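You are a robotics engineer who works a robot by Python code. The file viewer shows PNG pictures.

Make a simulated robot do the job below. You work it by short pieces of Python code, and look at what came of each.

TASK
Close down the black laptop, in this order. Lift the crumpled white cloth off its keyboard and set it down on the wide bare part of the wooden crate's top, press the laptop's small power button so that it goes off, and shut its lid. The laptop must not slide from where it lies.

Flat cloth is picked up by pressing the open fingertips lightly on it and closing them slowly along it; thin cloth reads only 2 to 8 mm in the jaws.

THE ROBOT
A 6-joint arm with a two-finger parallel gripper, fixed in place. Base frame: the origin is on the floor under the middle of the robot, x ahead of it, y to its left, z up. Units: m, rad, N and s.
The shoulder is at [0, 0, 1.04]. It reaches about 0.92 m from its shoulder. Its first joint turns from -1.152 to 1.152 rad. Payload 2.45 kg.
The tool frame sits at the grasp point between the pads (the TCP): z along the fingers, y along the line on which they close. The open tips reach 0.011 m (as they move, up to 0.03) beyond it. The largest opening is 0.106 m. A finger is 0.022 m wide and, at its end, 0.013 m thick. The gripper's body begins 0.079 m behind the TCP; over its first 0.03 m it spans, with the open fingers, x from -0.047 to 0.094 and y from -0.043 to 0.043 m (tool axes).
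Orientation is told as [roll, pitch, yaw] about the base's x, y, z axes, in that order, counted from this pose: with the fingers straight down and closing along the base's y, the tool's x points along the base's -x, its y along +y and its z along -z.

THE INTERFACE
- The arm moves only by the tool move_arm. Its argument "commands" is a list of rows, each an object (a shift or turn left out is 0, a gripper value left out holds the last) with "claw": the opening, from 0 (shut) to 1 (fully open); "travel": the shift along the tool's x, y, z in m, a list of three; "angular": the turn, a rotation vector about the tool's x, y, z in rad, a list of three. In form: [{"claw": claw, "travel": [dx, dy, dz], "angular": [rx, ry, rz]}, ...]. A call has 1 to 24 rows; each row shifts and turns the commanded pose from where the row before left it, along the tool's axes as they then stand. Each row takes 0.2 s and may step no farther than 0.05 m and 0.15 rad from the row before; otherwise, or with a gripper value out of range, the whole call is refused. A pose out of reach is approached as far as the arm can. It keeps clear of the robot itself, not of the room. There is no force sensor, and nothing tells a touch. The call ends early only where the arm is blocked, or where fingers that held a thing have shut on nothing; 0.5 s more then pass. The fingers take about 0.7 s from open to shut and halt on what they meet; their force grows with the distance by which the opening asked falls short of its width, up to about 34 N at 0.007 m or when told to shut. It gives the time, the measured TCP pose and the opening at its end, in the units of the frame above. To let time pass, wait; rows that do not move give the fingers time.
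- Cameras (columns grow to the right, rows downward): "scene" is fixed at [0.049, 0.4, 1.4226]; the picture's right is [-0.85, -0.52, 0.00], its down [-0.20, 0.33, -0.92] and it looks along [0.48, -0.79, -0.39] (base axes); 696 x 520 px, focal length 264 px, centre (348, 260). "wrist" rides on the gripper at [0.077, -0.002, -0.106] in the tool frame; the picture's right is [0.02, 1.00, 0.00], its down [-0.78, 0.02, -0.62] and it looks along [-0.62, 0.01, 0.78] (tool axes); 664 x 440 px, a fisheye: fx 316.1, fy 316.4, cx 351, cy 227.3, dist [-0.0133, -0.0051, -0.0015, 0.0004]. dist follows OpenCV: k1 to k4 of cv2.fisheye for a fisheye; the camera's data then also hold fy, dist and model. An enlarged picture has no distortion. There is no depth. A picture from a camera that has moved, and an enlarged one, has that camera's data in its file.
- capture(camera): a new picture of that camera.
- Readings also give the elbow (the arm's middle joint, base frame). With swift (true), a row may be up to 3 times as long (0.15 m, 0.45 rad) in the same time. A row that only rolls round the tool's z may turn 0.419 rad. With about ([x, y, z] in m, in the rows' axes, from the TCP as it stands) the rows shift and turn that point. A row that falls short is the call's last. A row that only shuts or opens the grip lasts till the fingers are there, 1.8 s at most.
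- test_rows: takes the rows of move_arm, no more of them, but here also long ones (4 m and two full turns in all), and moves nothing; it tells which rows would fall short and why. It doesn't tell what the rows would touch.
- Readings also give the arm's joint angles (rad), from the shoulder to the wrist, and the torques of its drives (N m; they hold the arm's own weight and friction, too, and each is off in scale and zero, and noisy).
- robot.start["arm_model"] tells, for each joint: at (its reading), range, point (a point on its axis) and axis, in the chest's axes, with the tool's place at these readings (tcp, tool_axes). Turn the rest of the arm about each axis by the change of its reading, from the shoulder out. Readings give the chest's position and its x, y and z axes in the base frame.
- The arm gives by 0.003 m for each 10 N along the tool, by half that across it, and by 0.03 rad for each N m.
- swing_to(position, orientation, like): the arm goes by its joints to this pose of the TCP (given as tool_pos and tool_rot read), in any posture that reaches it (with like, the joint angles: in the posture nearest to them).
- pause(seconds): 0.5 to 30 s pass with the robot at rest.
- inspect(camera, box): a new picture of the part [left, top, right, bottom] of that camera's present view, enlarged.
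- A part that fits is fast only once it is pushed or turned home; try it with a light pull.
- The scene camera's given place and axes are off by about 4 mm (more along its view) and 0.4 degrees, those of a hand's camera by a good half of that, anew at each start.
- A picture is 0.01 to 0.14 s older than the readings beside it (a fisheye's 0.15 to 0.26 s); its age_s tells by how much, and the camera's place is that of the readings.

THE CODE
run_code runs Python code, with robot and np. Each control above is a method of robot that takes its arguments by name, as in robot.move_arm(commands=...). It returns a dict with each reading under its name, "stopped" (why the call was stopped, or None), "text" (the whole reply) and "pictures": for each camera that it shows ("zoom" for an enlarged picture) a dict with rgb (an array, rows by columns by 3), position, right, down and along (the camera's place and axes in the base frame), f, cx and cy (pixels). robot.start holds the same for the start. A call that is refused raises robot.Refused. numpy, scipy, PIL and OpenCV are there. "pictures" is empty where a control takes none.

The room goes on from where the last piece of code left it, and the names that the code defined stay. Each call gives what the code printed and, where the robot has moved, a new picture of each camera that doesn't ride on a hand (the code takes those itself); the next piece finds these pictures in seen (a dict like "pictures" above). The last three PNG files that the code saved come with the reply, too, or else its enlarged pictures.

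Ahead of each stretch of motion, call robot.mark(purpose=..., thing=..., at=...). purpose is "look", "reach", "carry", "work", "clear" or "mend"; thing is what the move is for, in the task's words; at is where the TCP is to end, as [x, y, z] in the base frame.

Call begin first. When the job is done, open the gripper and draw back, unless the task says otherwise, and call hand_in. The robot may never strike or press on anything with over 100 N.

Request:
begin()

```text
The code runs in /workdir/runs/start0.
time_s: 0.0
tool_pos: [0.2404, -0.3029, 1.2155]
tool_rot: [0.0, 0.0, 0.001]
grip_width: 0.106
joint angles: [0.899, 0.04, 0.0, 1.253, 0.0, 1.571, -0.899]
joint torques: [-0.18, -6.42, -0.19, -7.04, -0.06, 0.1, 0.02]
elbow: [0.0048, -0.0089, 1.3534]
chest position: [0.0008, 0.0005, 1.0399]
chest axes: [[1.0, 0.0, 0.0], [0.0, 1.0, 0.0], [0.0, 0.0, 1.0]]
at 0 s; pictures: scene
```

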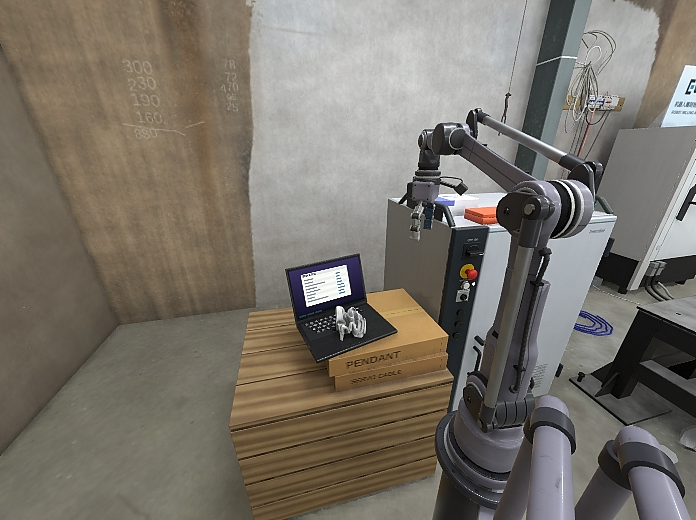

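```python
print(robot.start.keys())
print(robot.start['text'])
print(robot.start['arm_model'])
for k,v in robot.start['pictures'].items():
    print(k,{a:b for a,b in v.items() if a!='rgb'})
from PIL import Image
z=robot.inspect(camera='scene',box=[270,240,420,380])
Z1=z['pictures']['zoom']
print({a:b for a,b in Z1.items() if a!='rgb'}, Z1['rgb'].shape)
Image.fromarray(Z1['rgb']).save('z1.png')
z=robot.inspect(camera='scene',box=[210,230,480,450])
Z2=z['pictures']['zoom']
Image.fromarray(Z2['rgb']).save('z2.png')
w=robot.capture(camera='wrist')
W0=w['pictures']['wrist']
print({a:b for a,b in W0.items() if a!='rgb'})
Image.fromarray(W0['rgb']).save('w0.png')
```

```text
dict_keys(['stopped', 'text', 'time_s', 'tool_pos', 'tool_rot', 'grip_width', 'joint angles', 'joint torques', 'elbow', 'chest position', 'chest axes', 'pictures', 'arm_model'])
time_s: 0.0
tool_pos: [0.2404, -0.3029, 1.2155]
tool_rot: [0.0, 0.0, 0.001]
grip_width: 0.106
joint angles: [0.899, 0.04, 0.0, 1.253, 0.0, 1.571, -0.899]
joint torques: [-0.18, -6.42, -0.19, -7.04, -0.06, 0.1, 0.02]
elbow: [0.0048, -0.0089, 1.3534]
chest position: [0.0008, 0.0005, 1.0399]
chest axes: [[1.0, 0.0, 0.0], [0.0, 1.0, 0.0], [0.0, 0.0, 1.0]]
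{'at': [0.89954, 0.04049, 0.0, 1.25384, -0.00017, 1.5708, -0.89954], 'range': [[-1.11701, 1.11701], [-0.90757, 1.46608], [0.0, 0.0], [0.48869, 2.9147], [-2.86234, 2.86234], [-2.00713, 2.00713], [-3.00197, 3.00197]], 'point': [[0.0, 0.0, -0.115], [0.0, 0.0, 0.0], [0.0024, -0.003, 0.0935], [0.0078, -0.0099, 0.3117], [0.1781, -0.2242, 0.4015], [0.2403, -0.3025, 0.4015], [0.2403, -0.3025, 0.3375]], 'axis': [[0.0, 0.0, -1.0], [0.0, 0.0, 0.0], [0.0, 0.0, 0.0], [0.0, 0.0, 0.0], [0.622, -0.783, 0.0], [0.783, 0.622, -0.0001], [-0.0001, -0.0001, -1.0]], 'slides': [False, False, False, False, False, False, False], 'tcp': [0.2403, -0.3025, 0.1755], 'tool_axes': [[-1.0, 0.0, 0.0001], [0.0, 1.0, -0.0001], [-0.0001, -0.0001, -1.0]]}
scene {'position': array([0.049 , 0.4   , 1.4226]), 'right': array([-0.8531, -0.5218,  0.    ]), 'down': array([-0.2026,  0.3312, -0.9216]), 'along': array([ 0.4809, -0.7862, -0.3882]), 'f': 263.9, 'cx': 348.0, 'cy': 260.0, 'age_s': 0.035}
wrist {'position': array([ 0.1639, -0.3055,  1.3214]), 'right': array([-2.040e-02,  9.998e-01,  2.000e-04]), 'down': array([0.7828, 0.0158, 0.6221]), 'along': array([ 0.6219,  0.0129, -0.7829]), 'f': 316.1, 'cx': 351.0, 'cy': 227.3, 'fy': 316.4, 'dist': array([-0.0133, -0.0051, -0.0015,  0.0004]), 'model': 'fisheye', 'age_s': 0.211}
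{'position': array([0.049 , 0.4   , 1.4226]), 'right': array([-0.8531, -0.5218,  0.    ]), 'down': array([-0.2026,  0.3312, -0.9216]), 'along': array([ 0.4809, -0.7862, -0.3882]), 'f': 980.4, 'cx': 359.1, 'cy': 74.3, 'age_s': 0.035} (520, 696, 3)
{'position': array([ 0.1639, -0.3055,  1.3214]), 'right': array([-2.040e-02,  9.998e-01,  2.000e-04]), 'down': array([0.7828, 0.0158, 0.6221]), 'along': array([ 0.6219,  0.0129, -0.7829]), 'f': 316.1, 'cx': 351.0, 'cy': 227.3, 'fy': 316.4, 'dist': array([-0.0133, -0.0051, -0.0015,  0.0004]), 'model': 'fisheye', 'age_s': 0.211}
at 0 s; pictures: z1.png, z2.png, w0.png
```

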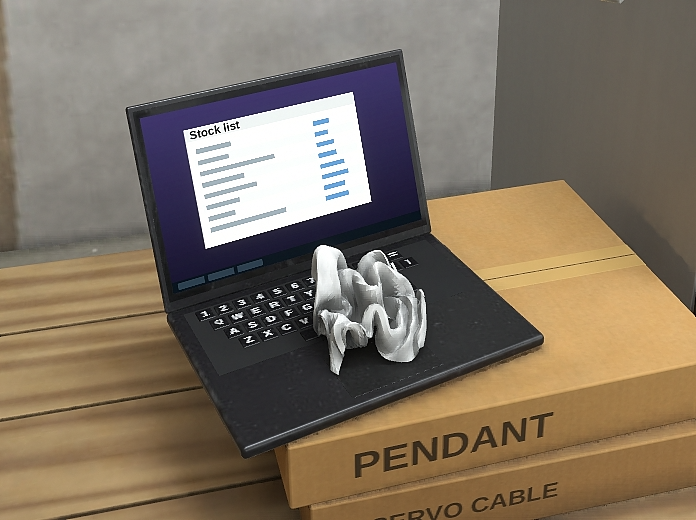

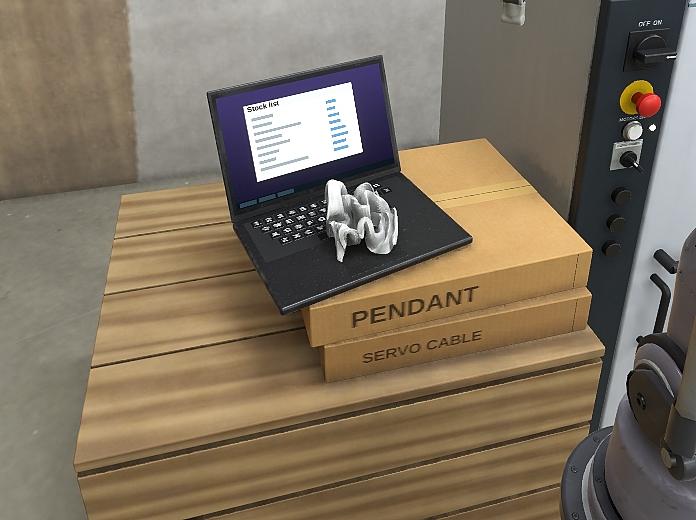

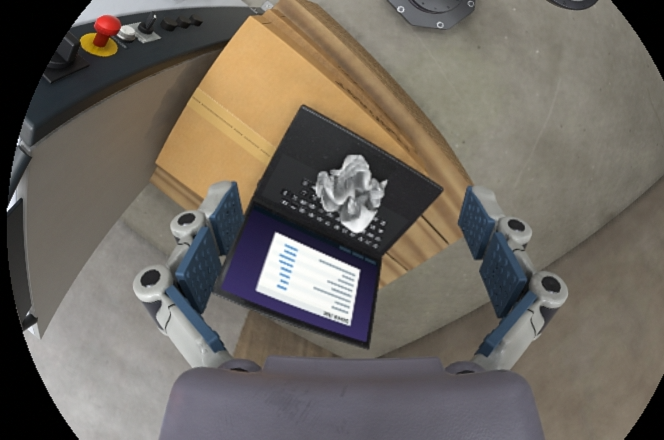

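```python
def insp(cam,box,name):
    z=robot.inspect(camera=cam,box=box)['pictures']['zoom']
    Image.fromarray(z['rgb']).save(name)
    print(name,{a:b for a,b in z.items() if a!='rgb'}, z['rgb'].shape)
    return z
WZ1=insp('wrist',[200,90,460,360],'wz1.png')
WZ2=insp('wrist',[240,140,400,260],'wz2.png')
Z3=insp('scene',[335,290,405,345],'z3.png')
```

```text
wz1.png {'position': array([ 0.1639, -0.3055,  1.3214]), 'right': array([-2.040e-02,  9.998e-01,  2.000e-04]), 'down': array([0.7828, 0.0158, 0.6221]), 'along': array([ 0.6219,  0.0129, -0.7829]), 'f': 662.9, 'cx': 389.7, 'cy': 338.3, 'age_s': 0.211} (664, 664, 3)
wz2.png {'position': array([ 0.1639, -0.3055,  1.3214]), 'right': array([-2.040e-02,  9.998e-01,  2.000e-04]), 'down': array([0.7828, 0.0158, 0.6221]), 'along': array([ 0.6219,  0.0129, -0.7829]), 'f': 1233.4, 'cx': 465.5, 'cy': 447.8, 'age_s': 0.211} (664, 664, 3)
z3.png {'position': array([0.049 , 0.4   , 1.4226]), 'right': array([-0.8531, -0.5218,  0.    ]), 'down': array([-0.2026,  0.3312, -0.9216]), 'along': array([ 0.4809, -0.7862, -0.3882]), 'f': 2495.4, 'cx': 140.0, 'cy': -283.6, 'age_s': 0.035} (520, 696, 3)
at 0 s; pictures: wz1.png, wz2.png, z3.png
```

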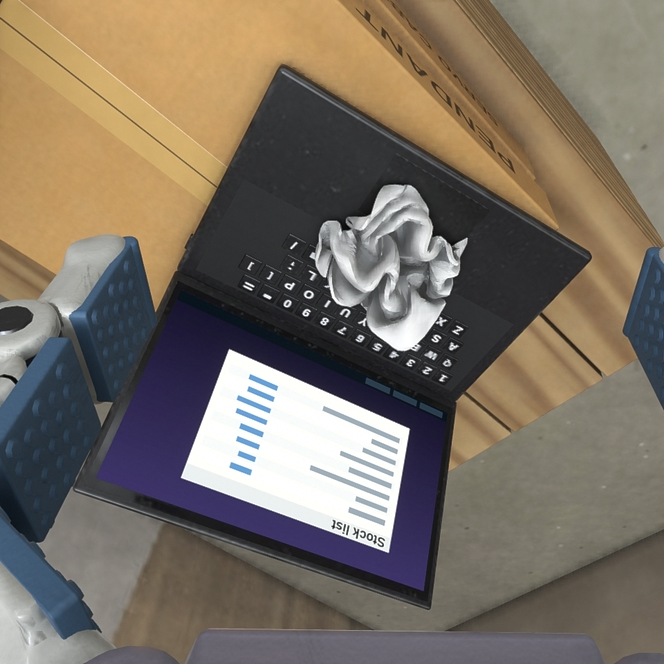

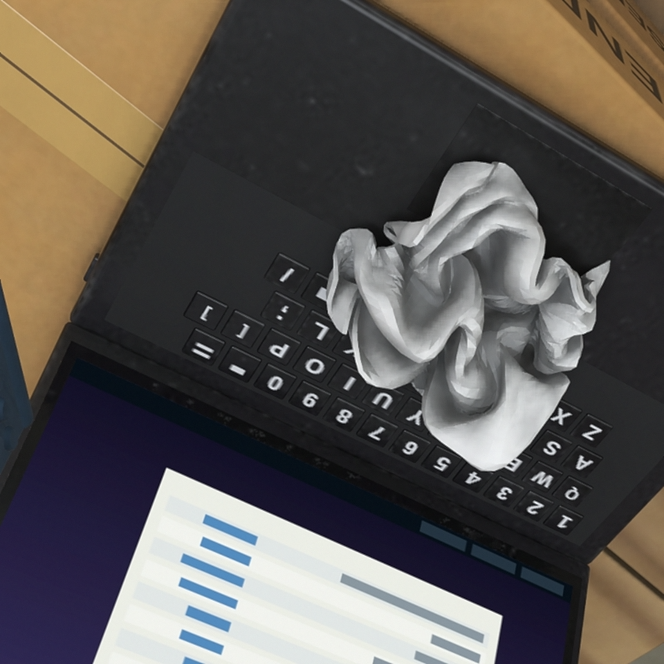

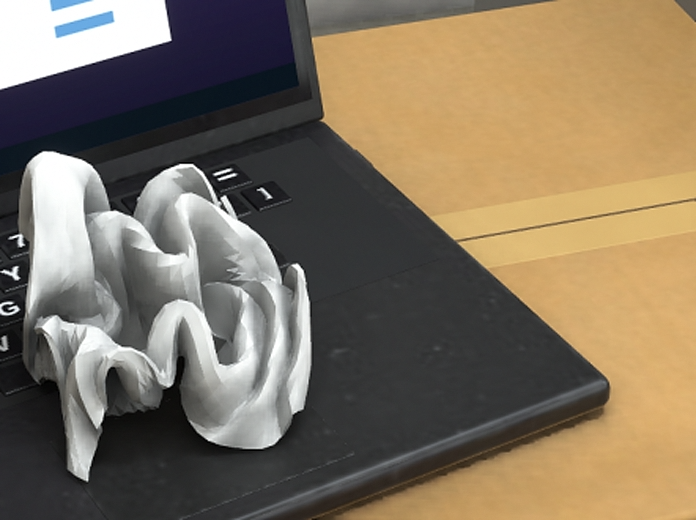

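```python
WZ3=insp('wrist',[240,168,280,208],'wz3.png')
Z4=insp('scene',[358,295,382,319],'z4.png')
Z5=insp('scene',[285,310,335,365],'z5.png')
```

```text
wz3.png {'position': array([ 0.1639, -0.3055,  1.3214]), 'right': array([-2.040e-02,  9.998e-01,  2.000e-04]), 'down': array([0.7828, 0.0158, 0.6221]), 'along': array([ 0.6219,  0.0129, -0.7829]), 'f': 2477.0, 'cx': 1075.5, 'cy': 654.4, 'age_s': 0.211} (664, 664, 3)
z4.png {'position': array([0.049 , 0.4   , 1.4226]), 'right': array([-0.8531, -0.5218,  0.    ]), 'down': array([-0.2026,  0.3312, -0.9216]), 'along': array([ 0.4809, -0.7862, -0.3882]), 'f': 4223.1, 'cx': -4.0, 'cy': -492.0, 'age_s': 0.035} (520, 696, 3)
z5.png {'position': array([0.049 , 0.4   , 1.4226]), 'right': array([-0.8531, -0.5218,  0.    ]), 'down': array([-0.2026,  0.3312, -0.9216]), 'along': array([ 0.4809, -0.7862, -0.3882]), 'f': 2495.4, 'cx': 707.3, 'cy': -472.7, 'age_s': 0.035} (520, 696, 3)
at 0 s; pictures: wz3.png, z4.png, z5.png
```

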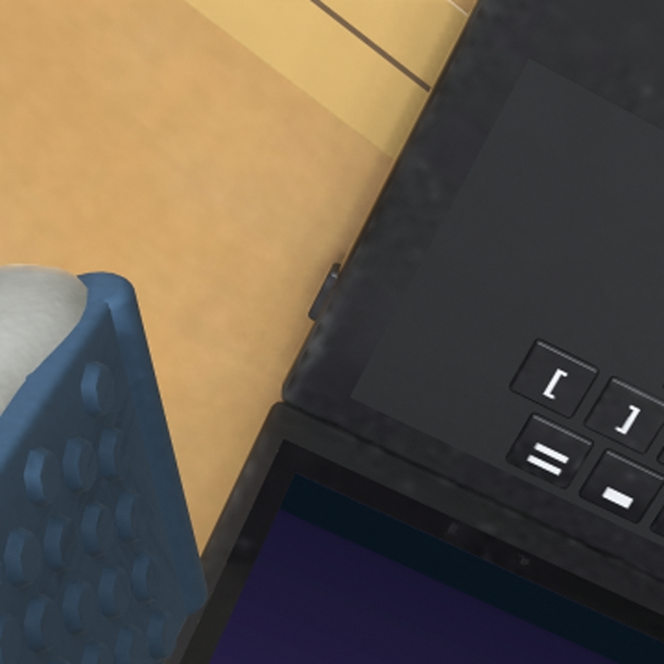

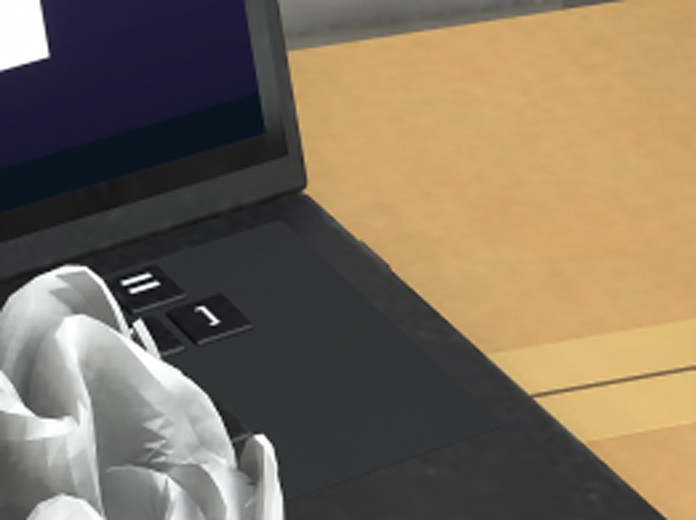

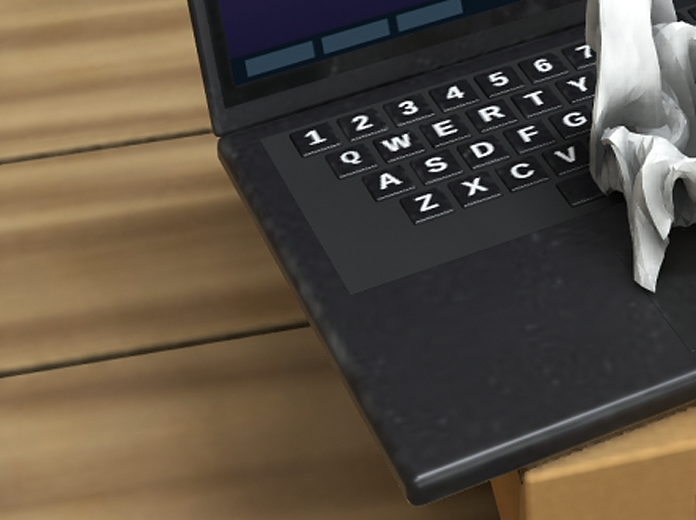

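```python
import cv2
np.set_printoptions(precision=4,suppress=True)
def ray(P,uv):
    u,v=uv
    if P.get('model')=='fisheye':
        K=np.array([[P['f'],0,P['cx']],[0,P['fy'],P['cy']],[0,0,1]])
        x,y=cv2.fisheye.undistortPoints(np.array([[[u,v]]],float),K,np.array(P['dist']))[0,0]
    else:
        x=(u-P['cx'])/P['f'];y=(v-P['cy'])/P['f']
    d=x*P['right']+y*P['down']+P['along']
    return np.array(P['position']),d/np.linalg.norm(d)
def tri(*obs):
    A=np.zeros((3,3));b=np.zeros(3);R=[]
    for P,uv in obs:
        o,d=ray(P,uv);M=np.eye(3)-np.outer(d,d);A+=M;b+=M@o;R.append((o,M))
    p=np.linalg.solve(A,b)
    return p,[round(float(np.linalg.norm(M@(p-o))),4) for o,M in R]
def onz(P,uv,z):
    o,d=ray(P,uv);return o+d*(z-o[2])/d[2]
def proj(P,p):
    q=np.array(p)-P['position'];c=np.array([q@P['right'],q@P['down'],q@P['along']])
    if P.get('model')=='fisheye':
        K=np.array([[P['f'],0,P['cx']],[0,P['fy'],P['cy']],[0,0,1]])
        return cv2.fisheye.projectPoints(c.reshape(1,1,3),np.zeros(3),np.zeros(3),K,np.array(P['dist']))[0][0,0]
    return np.array([P['cx']+P['f']*c[0]/c[2],P['cy']+P['f']*c[1]/c[2]])
pts={'lidTL':((126,107),(431,608)),'lidTR':((402,50),(75,490)),'hL':((166,311),(457,402)),'hR':((431,232),(177,270)),'fL':((243,450),(591,256)),'fR':((543,335),(283,66)),
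'winTL':((183,130),(390,553)),'winTR':((353,92),(181,478)),'winBL':((205,249),(409,428)),'winBR':((372,201),(229,349)),
'k1':((205,314),(443,379)),'kZ':((249,340),(458,329)),'k=':((393,254),(249,286))}
T={}
for k,(a,b) in pts.items():
    T[k],e=tri((Z1,a),(WZ1,b));print(k,T[k],e)
for a,b in [('lidTL','lidTR'),('hL','hR'),('fL','fR'),('hL','fL'),('hR','fR'),('hL','lidTL'),('hR','lidTR')]:
    print(a,b,T[b]-T[a],np.linalg.norm(T[b]-T[a]))
print('btn',tri((Z4,(375,254)),(WZ3,(322,290))))
WZ4=insp('wrist',[130,0,490,300],'wz4.png')
Z6=insp('scene',[325,298,375,348],'z6.png')
WZ5=insp('wrist',[305,145,395,240],'wz5.png')
```

```text
lidTL [ 0.7314 -0.2561  1.0008] [0.0004, 0.0004]
lidTR [ 0.5596 -0.5294  1.0077] [0.0008, 0.0008]
hL [ 0.6679 -0.2213  0.7949] [0.0015, 0.0015]
hR [ 0.4986 -0.4956  0.8005] [0.0018, 0.0018]
fL [ 0.4824 -0.1113  0.7891] [0.0021, 0.0021]
fR [ 0.314  -0.3833  0.7999] [0.0023, 0.0023]
winTL [ 0.6914 -0.2943  0.9696] [0.0012, 0.0012]
winTR [ 0.5867 -0.4648  0.9727] [0.001, 0.001]
winBL [ 0.6564 -0.2755  0.8455] [0.0019, 0.0019]
winBR [ 0.5494 -0.4442  0.8528] [0.0017, 0.0017]
k1 [ 0.6315 -0.2393  0.7954] [0.0033, 0.0033]
kZ [ 0.5655 -0.2289  0.7951] [0.0025, 0.0025]
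k= [ 0.5138 -0.4306  0.8014] [0.0024, 0.0024]
lidTL lidTR [-0.1718 -0.2732  0.007 ] 0.32282221587576615
hL hR [-0.1693 -0.2743  0.0056] 0.32237976676911284
fL fR [-0.1684 -0.2719  0.0108] 0.32003355012542917
hL fL [-0.1854  0.1099 -0.0058] 0.21566087555110752
hR fR [-0.1846  0.1123 -0.0006] 0.21605325899555147
hL lidTL [ 0.0636 -0.0349  0.2059] 0.21826488336228833
hR lidTR [ 0.061  -0.0338  0.2072] 0.21863538281603292
btn (array([ 0.4701, -0.4817,  0.7961]), [0.0017, 0.0017])
wz4.png {'position': array([ 0.1639, -0.3055,  1.3214]), 'right': array([-0.0204,  0.9998,  0.0002]), 'down': array([0.7828, 0.0158, 0.6221]), 'along': array([ 0.6219,  0.0129, -0.7829]), 'f': 380.9, 'cx': 436.0, 'cy': 501.3, 'age_s': 0.211} (664, 664, 3)
z6.png {'position': array([0.049 , 0.4   , 1.4226]), 'right': array([-0.8531, -0.5218,  0.    ]), 'down': array([-0.2026,  0.3312, -0.9216]), 'along': array([ 0.4809, -0.7862, -0.3882]), 'f': 2745.0, 'cx': 327.2, 'cy': -395.2, 'age_s': 0.035} (520, 696, 3)
wz5.png {'position': array([ 0.1639, -0.3055,  1.3214]), 'right': array([-0.0204,  0.9998,  0.0002]), 'down': array([0.7828, 0.0158, 0.6221]), 'along': array([ 0.6219,  0.0129, -0.7829]), 'f': 2147.7, 'cx': 339.0, 'cy': 576.6, 'age_s': 0.211} (664, 664, 3)
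at 0 s; pictures: wz4.png, z6.png, wz5.png
```

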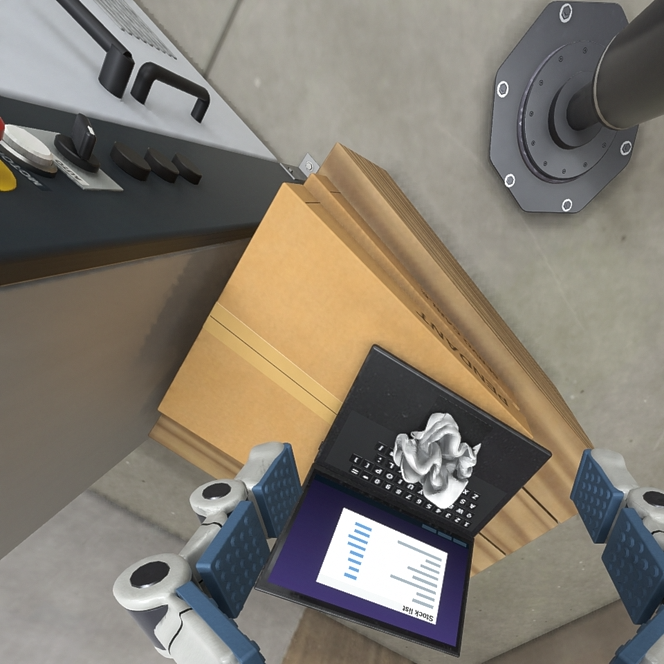

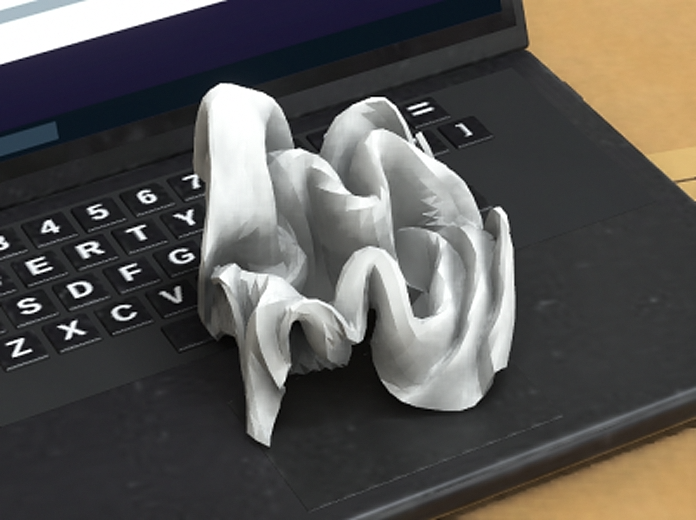

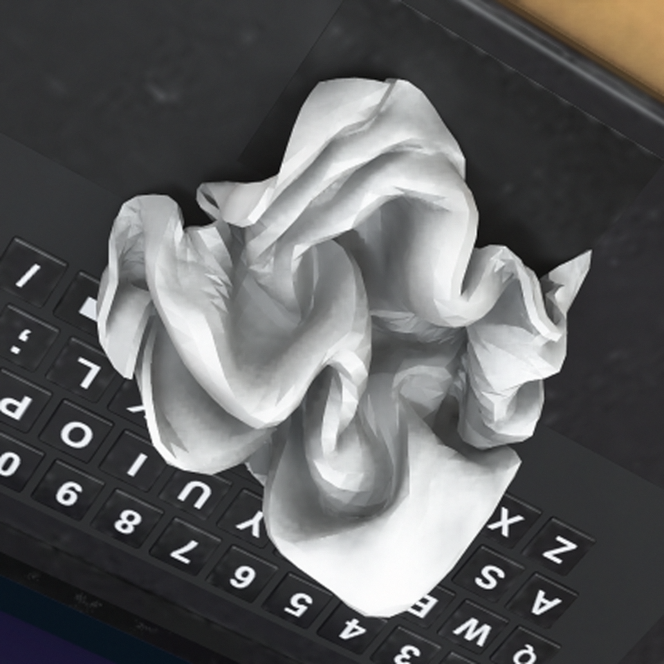

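```python
for k,(a,b) in {'boxFR':((591,251),(282,183)),'boxBR':((485,138),(159,411)),'boxFL':((309,310),(525,418)),'crFR':((604,347),(338,144)),'box2FR':((590,290),(319,175)),'tapeR':((530,185),(211,316)),'knob':((629,160),(85,140))}.items():
    T[k],e=tri((Z2,a),(WZ4,b));print(k,T[k],e)
zc=T['crFR'][2]
for k,a in {'crFL':(75,463),'crBL':(122,194),'box2FLbot':(325,381),'box2FRbot':(587,328)}.items():
    T[k]=onz(Z2,a,zc);print(k,T[k])
print('cloth tip',tri((Z6,(269,446)),(WZ5,(591,250))))
print('cloth top',tri((Z6,(222,85)),(WZ5,(380,612))))
print('cloth r',tri((Z6,(498,208)),(WZ5,(202,186))))
print('cloth arch',tri((Z6,(370,248)),(WZ5,(465,310))))
print('cloth ridge',tri((Z6,(378,132)),(WZ5,(250,420))))
print('cloth ridge2',tri((Z6,(375,98)),(WZ5,(190,470))))
print('cloth front',tri((Z6,(478,400)),(WZ5,(392,80))))
print('cloth left',tri((Z6,(222,267)),(WZ5,(525,438))))
for uv in [(100,300),(130,198),(320,82),(400,80),(465,160),(565,350),(520,460),(380,615),(270,520),(180,470)]:
    print(uv,onz(WZ5,uv,0.81),onz(WZ5,uv,0.84))
```

```text
boxFR [ 0.1507 -0.4751  0.7772] [0.0033, 0.0033]
boxBR [ 0.4167 -0.7129  0.7925] [0.0033, 0.0033]
boxFL [ 0.452  -0.1533  0.7576] [0.0131, 0.0131]
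crFR [ 0.1047 -0.4365  0.6357] [0.0055, 0.0055]
box2FR [ 0.1401 -0.4453  0.7271] [0.0047, 0.0047]
tapeR [ 0.285  -0.5927  0.7889] [0.003, 0.003]
knob [ 0.1303 -0.5988  0.8858] [0.0014, 0.0014]
crFL [0.6481 0.1204 0.6357]
crBL [ 1.0976 -0.3259  0.6357]
box2FLbot [ 0.4408 -0.1546  0.6357]
box2FRbot [ 0.1313 -0.4644  0.6357]
cloth tip (array([ 0.4598, -0.2295,  0.7971]), [0.0027, 0.0027])
cloth top (array([ 0.5149, -0.2876,  0.8905]), [0.0022, 0.0022])
cloth r (array([ 0.4244, -0.3342,  0.8403]), [0.0021, 0.0021])
cloth arch (array([ 0.4425, -0.2684,  0.8601]), [0.0019, 0.0019])
cloth ridge (array([ 0.4713, -0.3219,  0.8668]), [0.0025, 0.0025])
cloth ridge2 (array([ 0.483 , -0.3372,  0.87  ]), [0.0042, 0.0042])
cloth front (array([ 0.4099, -0.2866,  0.7978]), [0.0026, 0.0026])
cloth left (array([ 0.4901, -0.2489,  0.8464]), [0.002, 0.002])
(100, 300) [ 0.474 -0.365  0.81 ] [ 0.4558 -0.3615  0.84  ]
(130, 198) [ 0.4423 -0.3554  0.81  ] [ 0.426  -0.3525  0.84  ]
(320, 82) [ 0.4079 -0.3053  0.81  ] [ 0.3935 -0.3053  0.84  ]
(400, 80) [ 0.4069 -0.2847  0.81  ] [ 0.3926 -0.2859  0.84  ]
(465, 160) [ 0.4293 -0.2667  0.81  ] [ 0.4137 -0.269   0.84  ]
(565, 350) [ 0.4876 -0.2353  0.81  ] [ 0.4687 -0.2394  0.84  ]
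(520, 460) [ 0.5257 -0.2452  0.81  ] [ 0.5044 -0.2487  0.84  ]
(380, 615) [ 0.585  -0.2841  0.81  ] [ 0.5603 -0.2854  0.84  ]
(270, 520) [ 0.549  -0.3181  0.81  ] [ 0.5264 -0.3173  0.84  ]
(180, 470) [ 0.5312 -0.3444  0.81  ] [ 0.5097 -0.3421  0.84  ]
at 0 s; pictures: none, as the robot has not moved
```

```python
G1=insp('scene',[385,150,485,250],'g1.png')
G2=insp('scene',[400,200,445,245],'g2.png')
G3=insp('wrist',[120,165,280,375],'g3.png')
```

```text
g1.png {'position': array([0.049 , 0.4   , 1.4226]), 'right': array([-0.8531, -0.5218,  0.    ]), 'down': array([-0.2026,  0.3312, -0.9216]), 'along': array([ 0.4809, -0.7862, -0.3882]), 'f': 1372.5, 'cx': -104.4, 'cy': 572.0, 'age_s': 0.035} (520, 696, 3)
g2.png {'position': array([0.049 , 0.4   , 1.4226]), 'right': array([-0.8531, -0.5218,  0.    ]), 'down': array([-0.2026,  0.3312, -0.9216]), 'along': array([ 0.4809, -0.7862, -0.3882]), 'f': 3050.0, 'cx': -512.9, 'cy': 693.3, 'age_s': 0.035} (520, 696, 3)
g3.png {'position': array([ 0.1639, -0.3055,  1.3214]), 'right': array([-0.0204,  0.9998,  0.0002]), 'down': array([0.7828, 0.0158, 0.6221]), 'along': array([ 0.6219,  0.0129, -0.7829]), 'f': 738.3, 'cx': 792.6, 'cy': 183.9, 'age_s': 0.211} (664, 664, 3)
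at 0 s; pictures: g1.png, g2.png, g3.png
```

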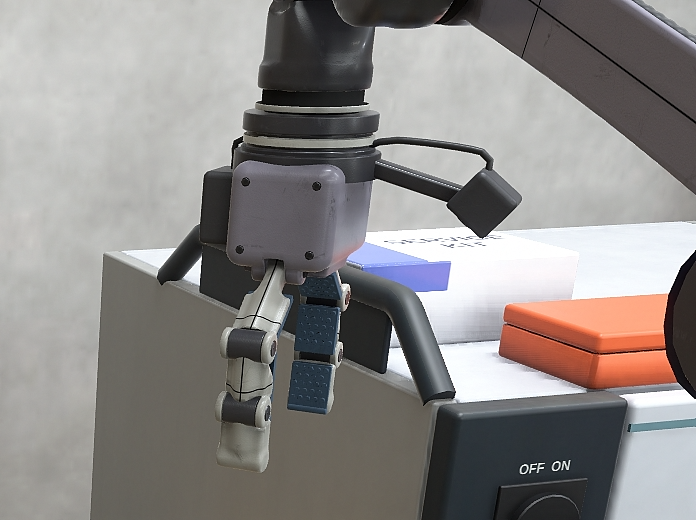

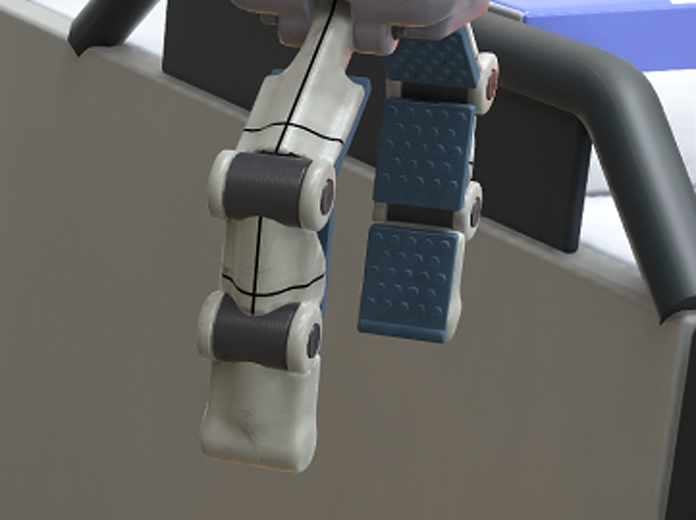

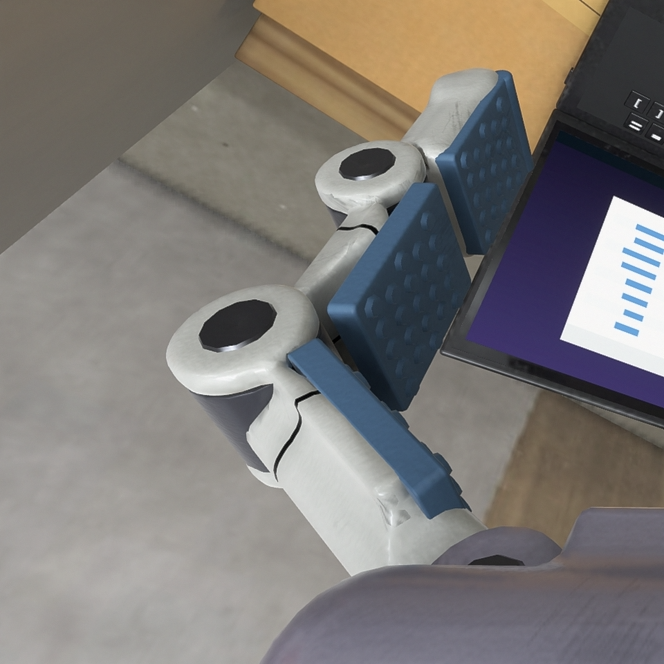

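```python
from scipy.spatial.transform import Rotation as Rot, Slerp
from scipy.interpolate import CubicSpline, PchipInterpolator
R0=np.diag([-1.,1,-1])
def rpy2R(r): return Rot.from_euler('xyz',r).as_matrix()@R0
def mkR(yaw,tilt=0,az=0):
    # yaw (deg), then fingers leaned by tilt (deg) toward azimuth az (deg)
    a=np.radians(az);ax=np.array([np.sin(a),-np.cos(a),0])
    return Rot.from_rotvec(ax*np.radians(tilt)).as_matrix()@rpy2R([0,0,np.radians(yaw)])
S={'p':np.array(robot.start['tool_pos']),'R':rpy2R(robot.start['tool_rot'])}
def rows_of(poses,claws=None,p=None,R=None):
    p=S['p'] if p is None else p;R=S['R'] if R is None else R;rows=[]
    for i,(q,Q) in enumerate(poses):
        r={'travel':[float(x) for x in R.T@(q-p)],'angular':[float(x) for x in Rot.from_matrix(R.T@Q).as_rotvec()]}
        if claws is not None and claws[i] is not None: r['claw']=float(claws[i])
        rows.append(r);p,R=q,Q
    return rows
def ease(n,a=0.25):
    t=(np.arange(n)+.5)/n;v=np.minimum(1,np.minimum(t,1-t)/a);return np.cumsum(v)/v.sum()
def bez(ctrl,R1,n,Rs=None,rot_win=(0,1)):
    ctrl=np.array(ctrl,float);ts=np.linspace(0,1,400);P=np.repeat(ctrl[None],400,0)
    while P.shape[1]>1: P=P[:,:-1]*(1-ts)[:,None,None]+P[:,1:]*ts[:,None,None]
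    P=P[:,0];L=np.r_[0,np.cumsum(np.linalg.norm(np.diff(P,axis=0),axis=1))]
    sl=Slerp([0,1],Rot.from_matrix([S['R'] if Rs is None else Rs,R1]));out=[]
    for s in ease(n):
        out.append((np.array([np.interp(s*L[-1],L,P[:,k]) for k in range(3)]),sl(np.clip((s-rot_win[0])/(rot_win[1]-rot_win[0]),0,1)).as_matrix()))
    return out
def chk(rows):
    print('n',len(rows),'max step',max(np.linalg.norm(r.get('travel',[0])) for r in rows),max(np.linalg.norm(r.get('angular',[0])) for r in rows))
    t=robot.test_rows(commands=rows);print(t['text']);return t
def go(poses,claws=None):
    r=robot.move_arm(commands=rows_of(poses,claws))
    S['p'],S['R']=poses[-1];S['mp']=np.array(r['tool_pos']);S['mR']=rpy2R(r['tool_rot'])
    print(r['text']);print('stopped',r['stopped'],'err',S['mp']-S['p'],Rot.from_matrix(S['mR']@S['R'].T).as_rotvec())
    return r
def cap(name,cam='wrist'):
    w=robot.capture(camera=cam)['pictures'][cam];Image.fromarray(w['rgb']).save(name);return w
# reference pictures for later checks that the laptop stays put
REF1=robot.inspect(camera='scene',box=[285,290,405,370])['pictures']['zoom']
pre=np.array([0.466,-0.293,0.955])
poses=bez([S['p'],[0.44,-0.294,1.10],pre],mkR(45),12)
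t=chk(rows_of(poses));print({k:v for k,v in t.items() if k!='text'})
```

```text
n 12 max step 0.03953060632937433 0.08715535148860563
every row is in reach
{'stopped': None, 'every row is in reach': '', 'pictures': {}}
at 0 s; pictures: scene, 017_zoom.png
```

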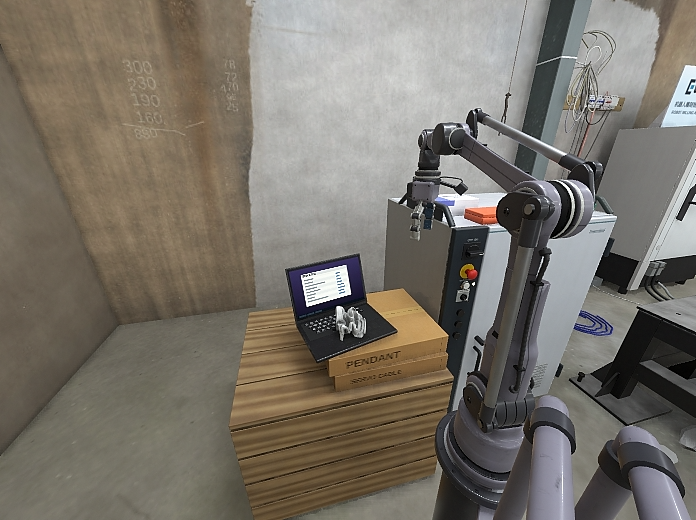

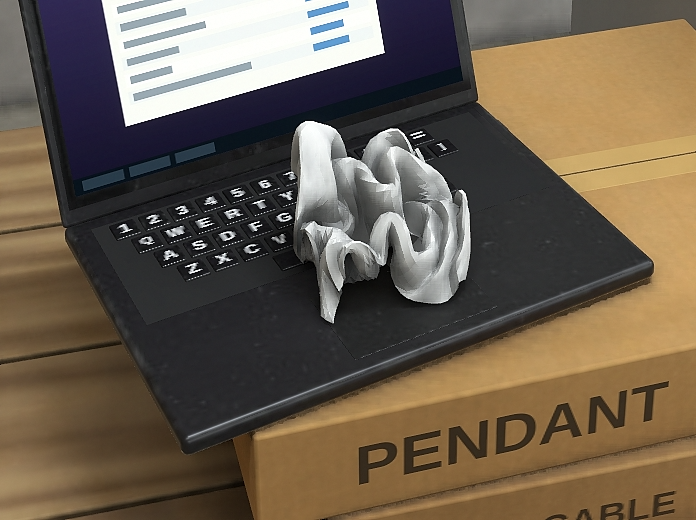

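```python
POSE0=(S['p'].copy(),S['R'].copy())
robot.mark(purpose='reach',thing='crumpled white cloth',at=[0.466,-0.293,0.84])
r=go(poses)
POSE1=(S['mp'].copy(),S['mR'].copy())
W1=cap('w1.png')
W1a=insp('wrist',[180,30,520,360],'w1a.png')
Z7=insp('scene',[290,230,410,350],'z7.png')
```

```text
time_s: 2.8
tool_pos: [0.4651, -0.2923, 0.9546]
tool_rot: [0.002, -0.002, 0.782]
grip_width: 0.106
joint angles: [0.562, 0.634, 0.0, 1.967, 0.002, 1.573, -1.344]
joint torques: [-0.39, -11.37, -0.14, -7.02, -0.01, 0.03, 0.06]
elbow: [0.1551, -0.0989, 1.2907]
joints allow a turn about the tool's z of: [4.363, -1.571]
chest position: [0.0008, 0.0005, 1.0399]
chest axes: [[1.0, 0.0, 0.0], [0.0, 1.0, 0.0], [0.0, 0.0, 1.0]]
stopped None err [-0.0009  0.0007 -0.0004] [ 0.0028 -0.     -0.0034]
w1a.png {'position': array([ 0.4136, -0.3486,  1.0604]), 'right': array([-0.7199,  0.6941,  0.0001]), 'down': array([0.5428, 0.5628, 0.6234]), 'along': array([ 0.4326,  0.4488, -0.782 ]), 'f': 461.7, 'cx': 334.4, 'cy': 408.1, 'age_s': 0.224} (664, 664, 3)
z7.png {'position': array([0.049 , 0.4   , 1.4226]), 'right': array([-0.8531, -0.5218,  0.    ]), 'down': array([-0.2026,  0.3312, -0.9216]), 'along': array([ 0.4809, -0.7862, -0.3882]), 'f': 1143.7, 'cx': 339.3, 'cy': 130.0, 'age_s': 0.014} (520, 696, 3)
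at 3 s; pictures: scene, w1.png, w1a.png, z7.png
```

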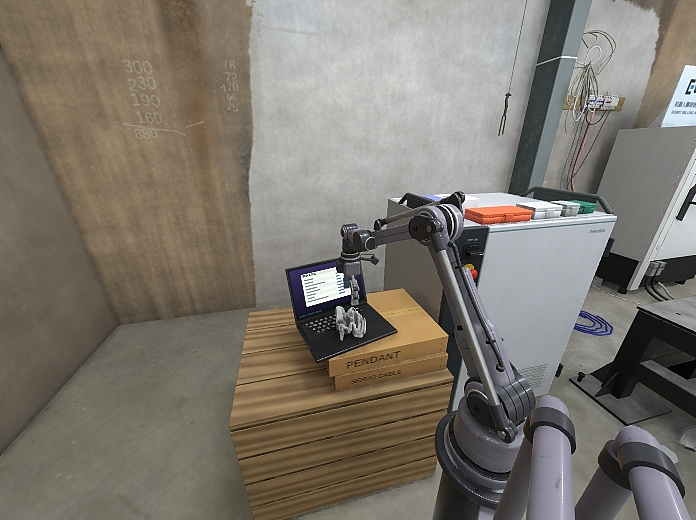

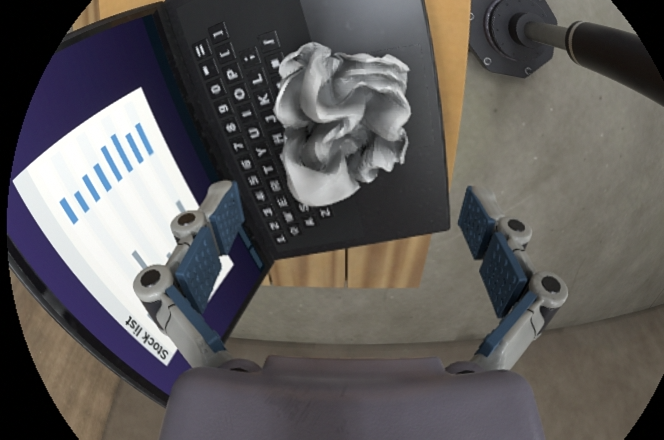

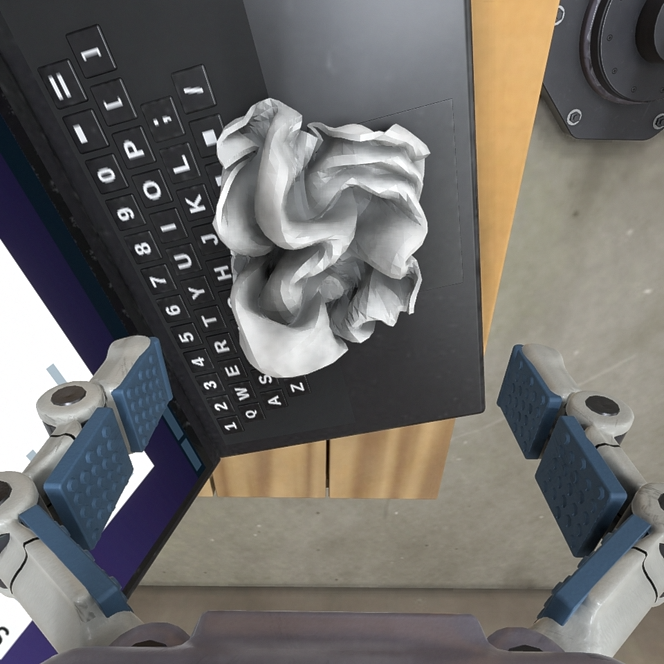

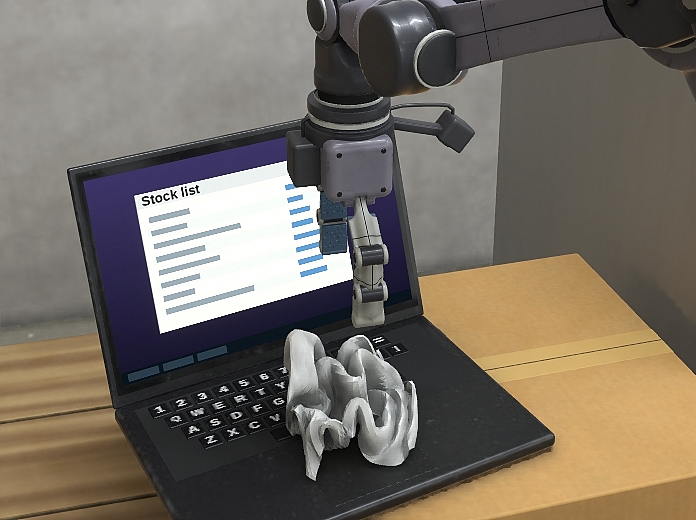

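```python
W1b=insp('wrist',[10,70,260,380],'w1b.png')
W1c=insp('wrist',[250,170,470,310],'w1c.png')
def projN(P,X):
    q=X-P['position'];c=np.stack([q@P['right'],q@P['down'],q@P['along']],-1)
    if P.get('model')=='fisheye':
        r=np.hypot(c[...,0],c[...,1]);th=np.arctan2(r,c[...,2]);k=P['dist']
        td=th*(1+k[0]*th**2+k[1]*th**4+k[2]*th**6+k[3]*th**8)
        return np.stack([P['cx']+P['f']*td*c[...,0]/r,P['cy']+P['fy']*td*c[...,1]/r],-1)
    return np.stack([P['cx']+P['f']*c[...,0]/c[...,2],P['cy']+P['f']*c[...,1]/c[...,2]],-1)
def ortho(P,o,a,b,n,m,res):
    I,J=np.meshgrid(np.arange(n),np.arange(m));X=o+I[...,None]*res*a+J[...,None]*res*b
    uv=(projN(P,X)-0.5).astype(np.float32)
    return cv2.remap(P['rgb'],uv[...,0],uv[...,1],cv2.INTER_CUBIC)
ang=np.radians(-31.5);V=np.array([np.cos(ang),np.sin(ang),0]);U=np.array([V[1],-V[0],0]);ZZ=np.array([0,0,1.])
o=-0.18*U+0.70*V+0.798*ZZ
ims=[ortho(P,o,U,-V,720,500,0.0005) for P in (W1a,WZ2,REF1,WZ1)]
Image.fromarray(np.vstack([np.hstack(ims[:2]),np.hstack(ims[2:])])).save('o.png')
```

```text
w1b.png {'position': array([ 0.4136, -0.3486,  1.0604]), 'right': array([-0.7199,  0.6941,  0.0001]), 'down': array([0.5428, 0.5628, 0.6234]), 'along': array([ 0.4326,  0.4488, -0.782 ]), 'f': 154.8, 'cx': 331.8, 'cy': 331.8, 'age_s': 0.224} (664, 664, 3)
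w1c.png {'position': array([ 0.4136, -0.3486,  1.0604]), 'right': array([-0.7199,  0.6941,  0.0001]), 'down': array([0.5428, 0.5628, 0.6234]), 'along': array([ 0.4326,  0.4488, -0.782 ]), 'f': 889.4, 'cx': 302.2, 'cy': 292.1, 'age_s': 0.224} (664, 664, 3)
at 3 s; pictures: w1b.png, w1c.png, o.png
```

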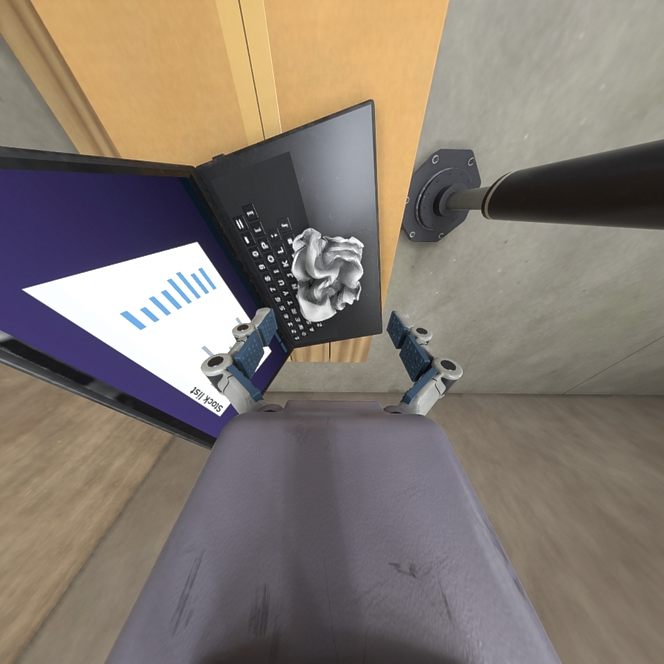

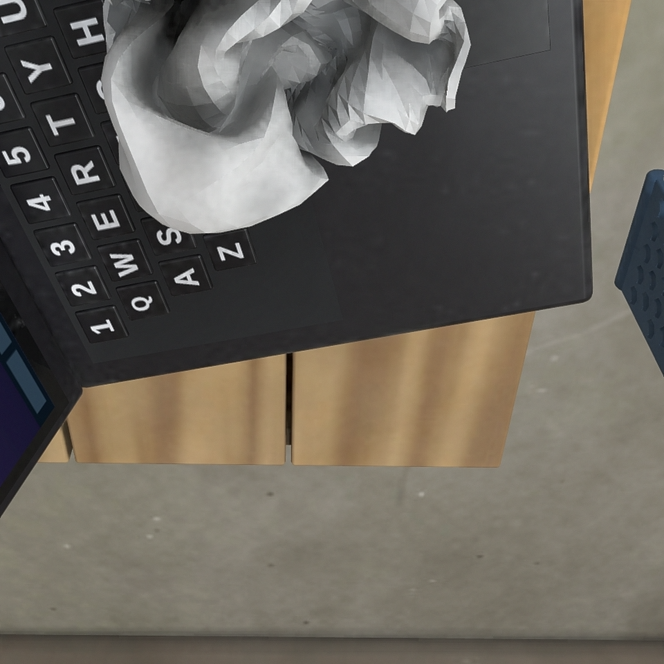

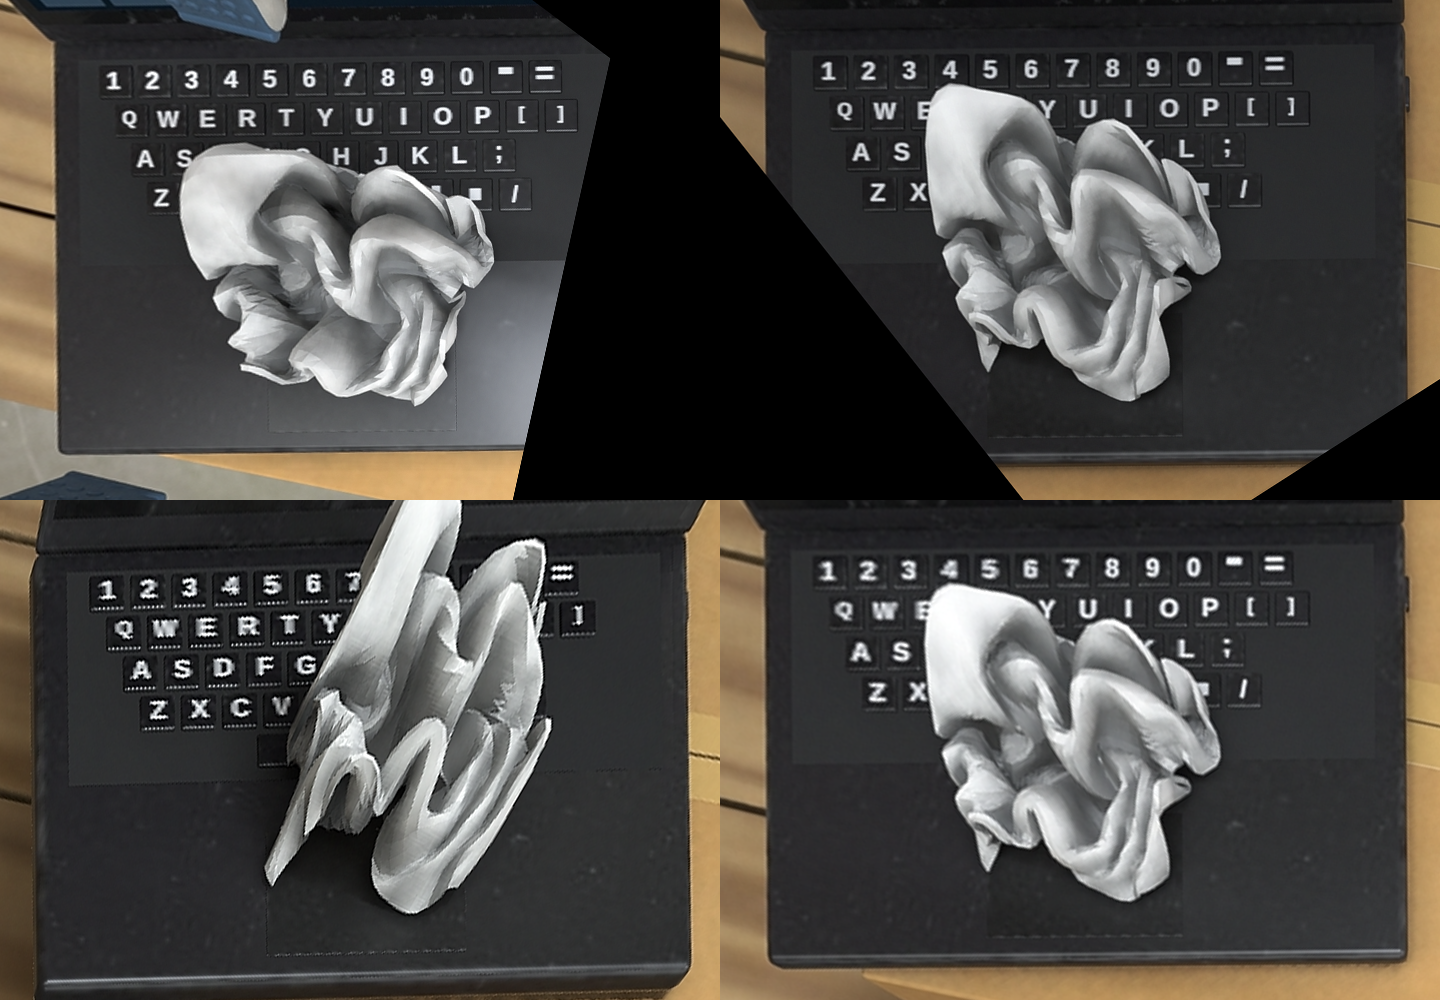

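```python
import time
time.sleep(0.6)
W1=cap('w1.png')
W1a2=insp('wrist',[180,30,520,360],'w1a.png')
W1d=insp('wrist',[160,0,400,200],'w1d.png')
ims=[ortho(P,o,U,-V,720,500,0.0005) for P in (W1a,W1a2,W1c,W1d)]
Image.fromarray(np.vstack([np.hstack(ims[:2]),np.hstack(ims[2:])])).save('o.png')
```

```text
w1a.png {'position': array([ 0.4136, -0.3486,  1.0604]), 'right': array([-0.7199,  0.6941,  0.0001]), 'down': array([0.5428, 0.5628, 0.6234]), 'along': array([ 0.4326,  0.4488, -0.782 ]), 'f': 461.7, 'cx': 334.4, 'cy': 408.1, 'age_s': 0.224} (664, 664, 3)
w1d.png {'position': array([ 0.4136, -0.3486,  1.0604]), 'right': array([-0.7199,  0.6941,  0.0001]), 'down': array([0.5428, 0.5628, 0.6234]), 'along': array([ 0.4326,  0.4488, -0.782 ]), 'f': 602.0, 'cx': 547.6, 'cy': 683.8, 'age_s': 0.224} (664, 664, 3)
at 3 s; pictures: w1a.png, w1d.png, o.png
```

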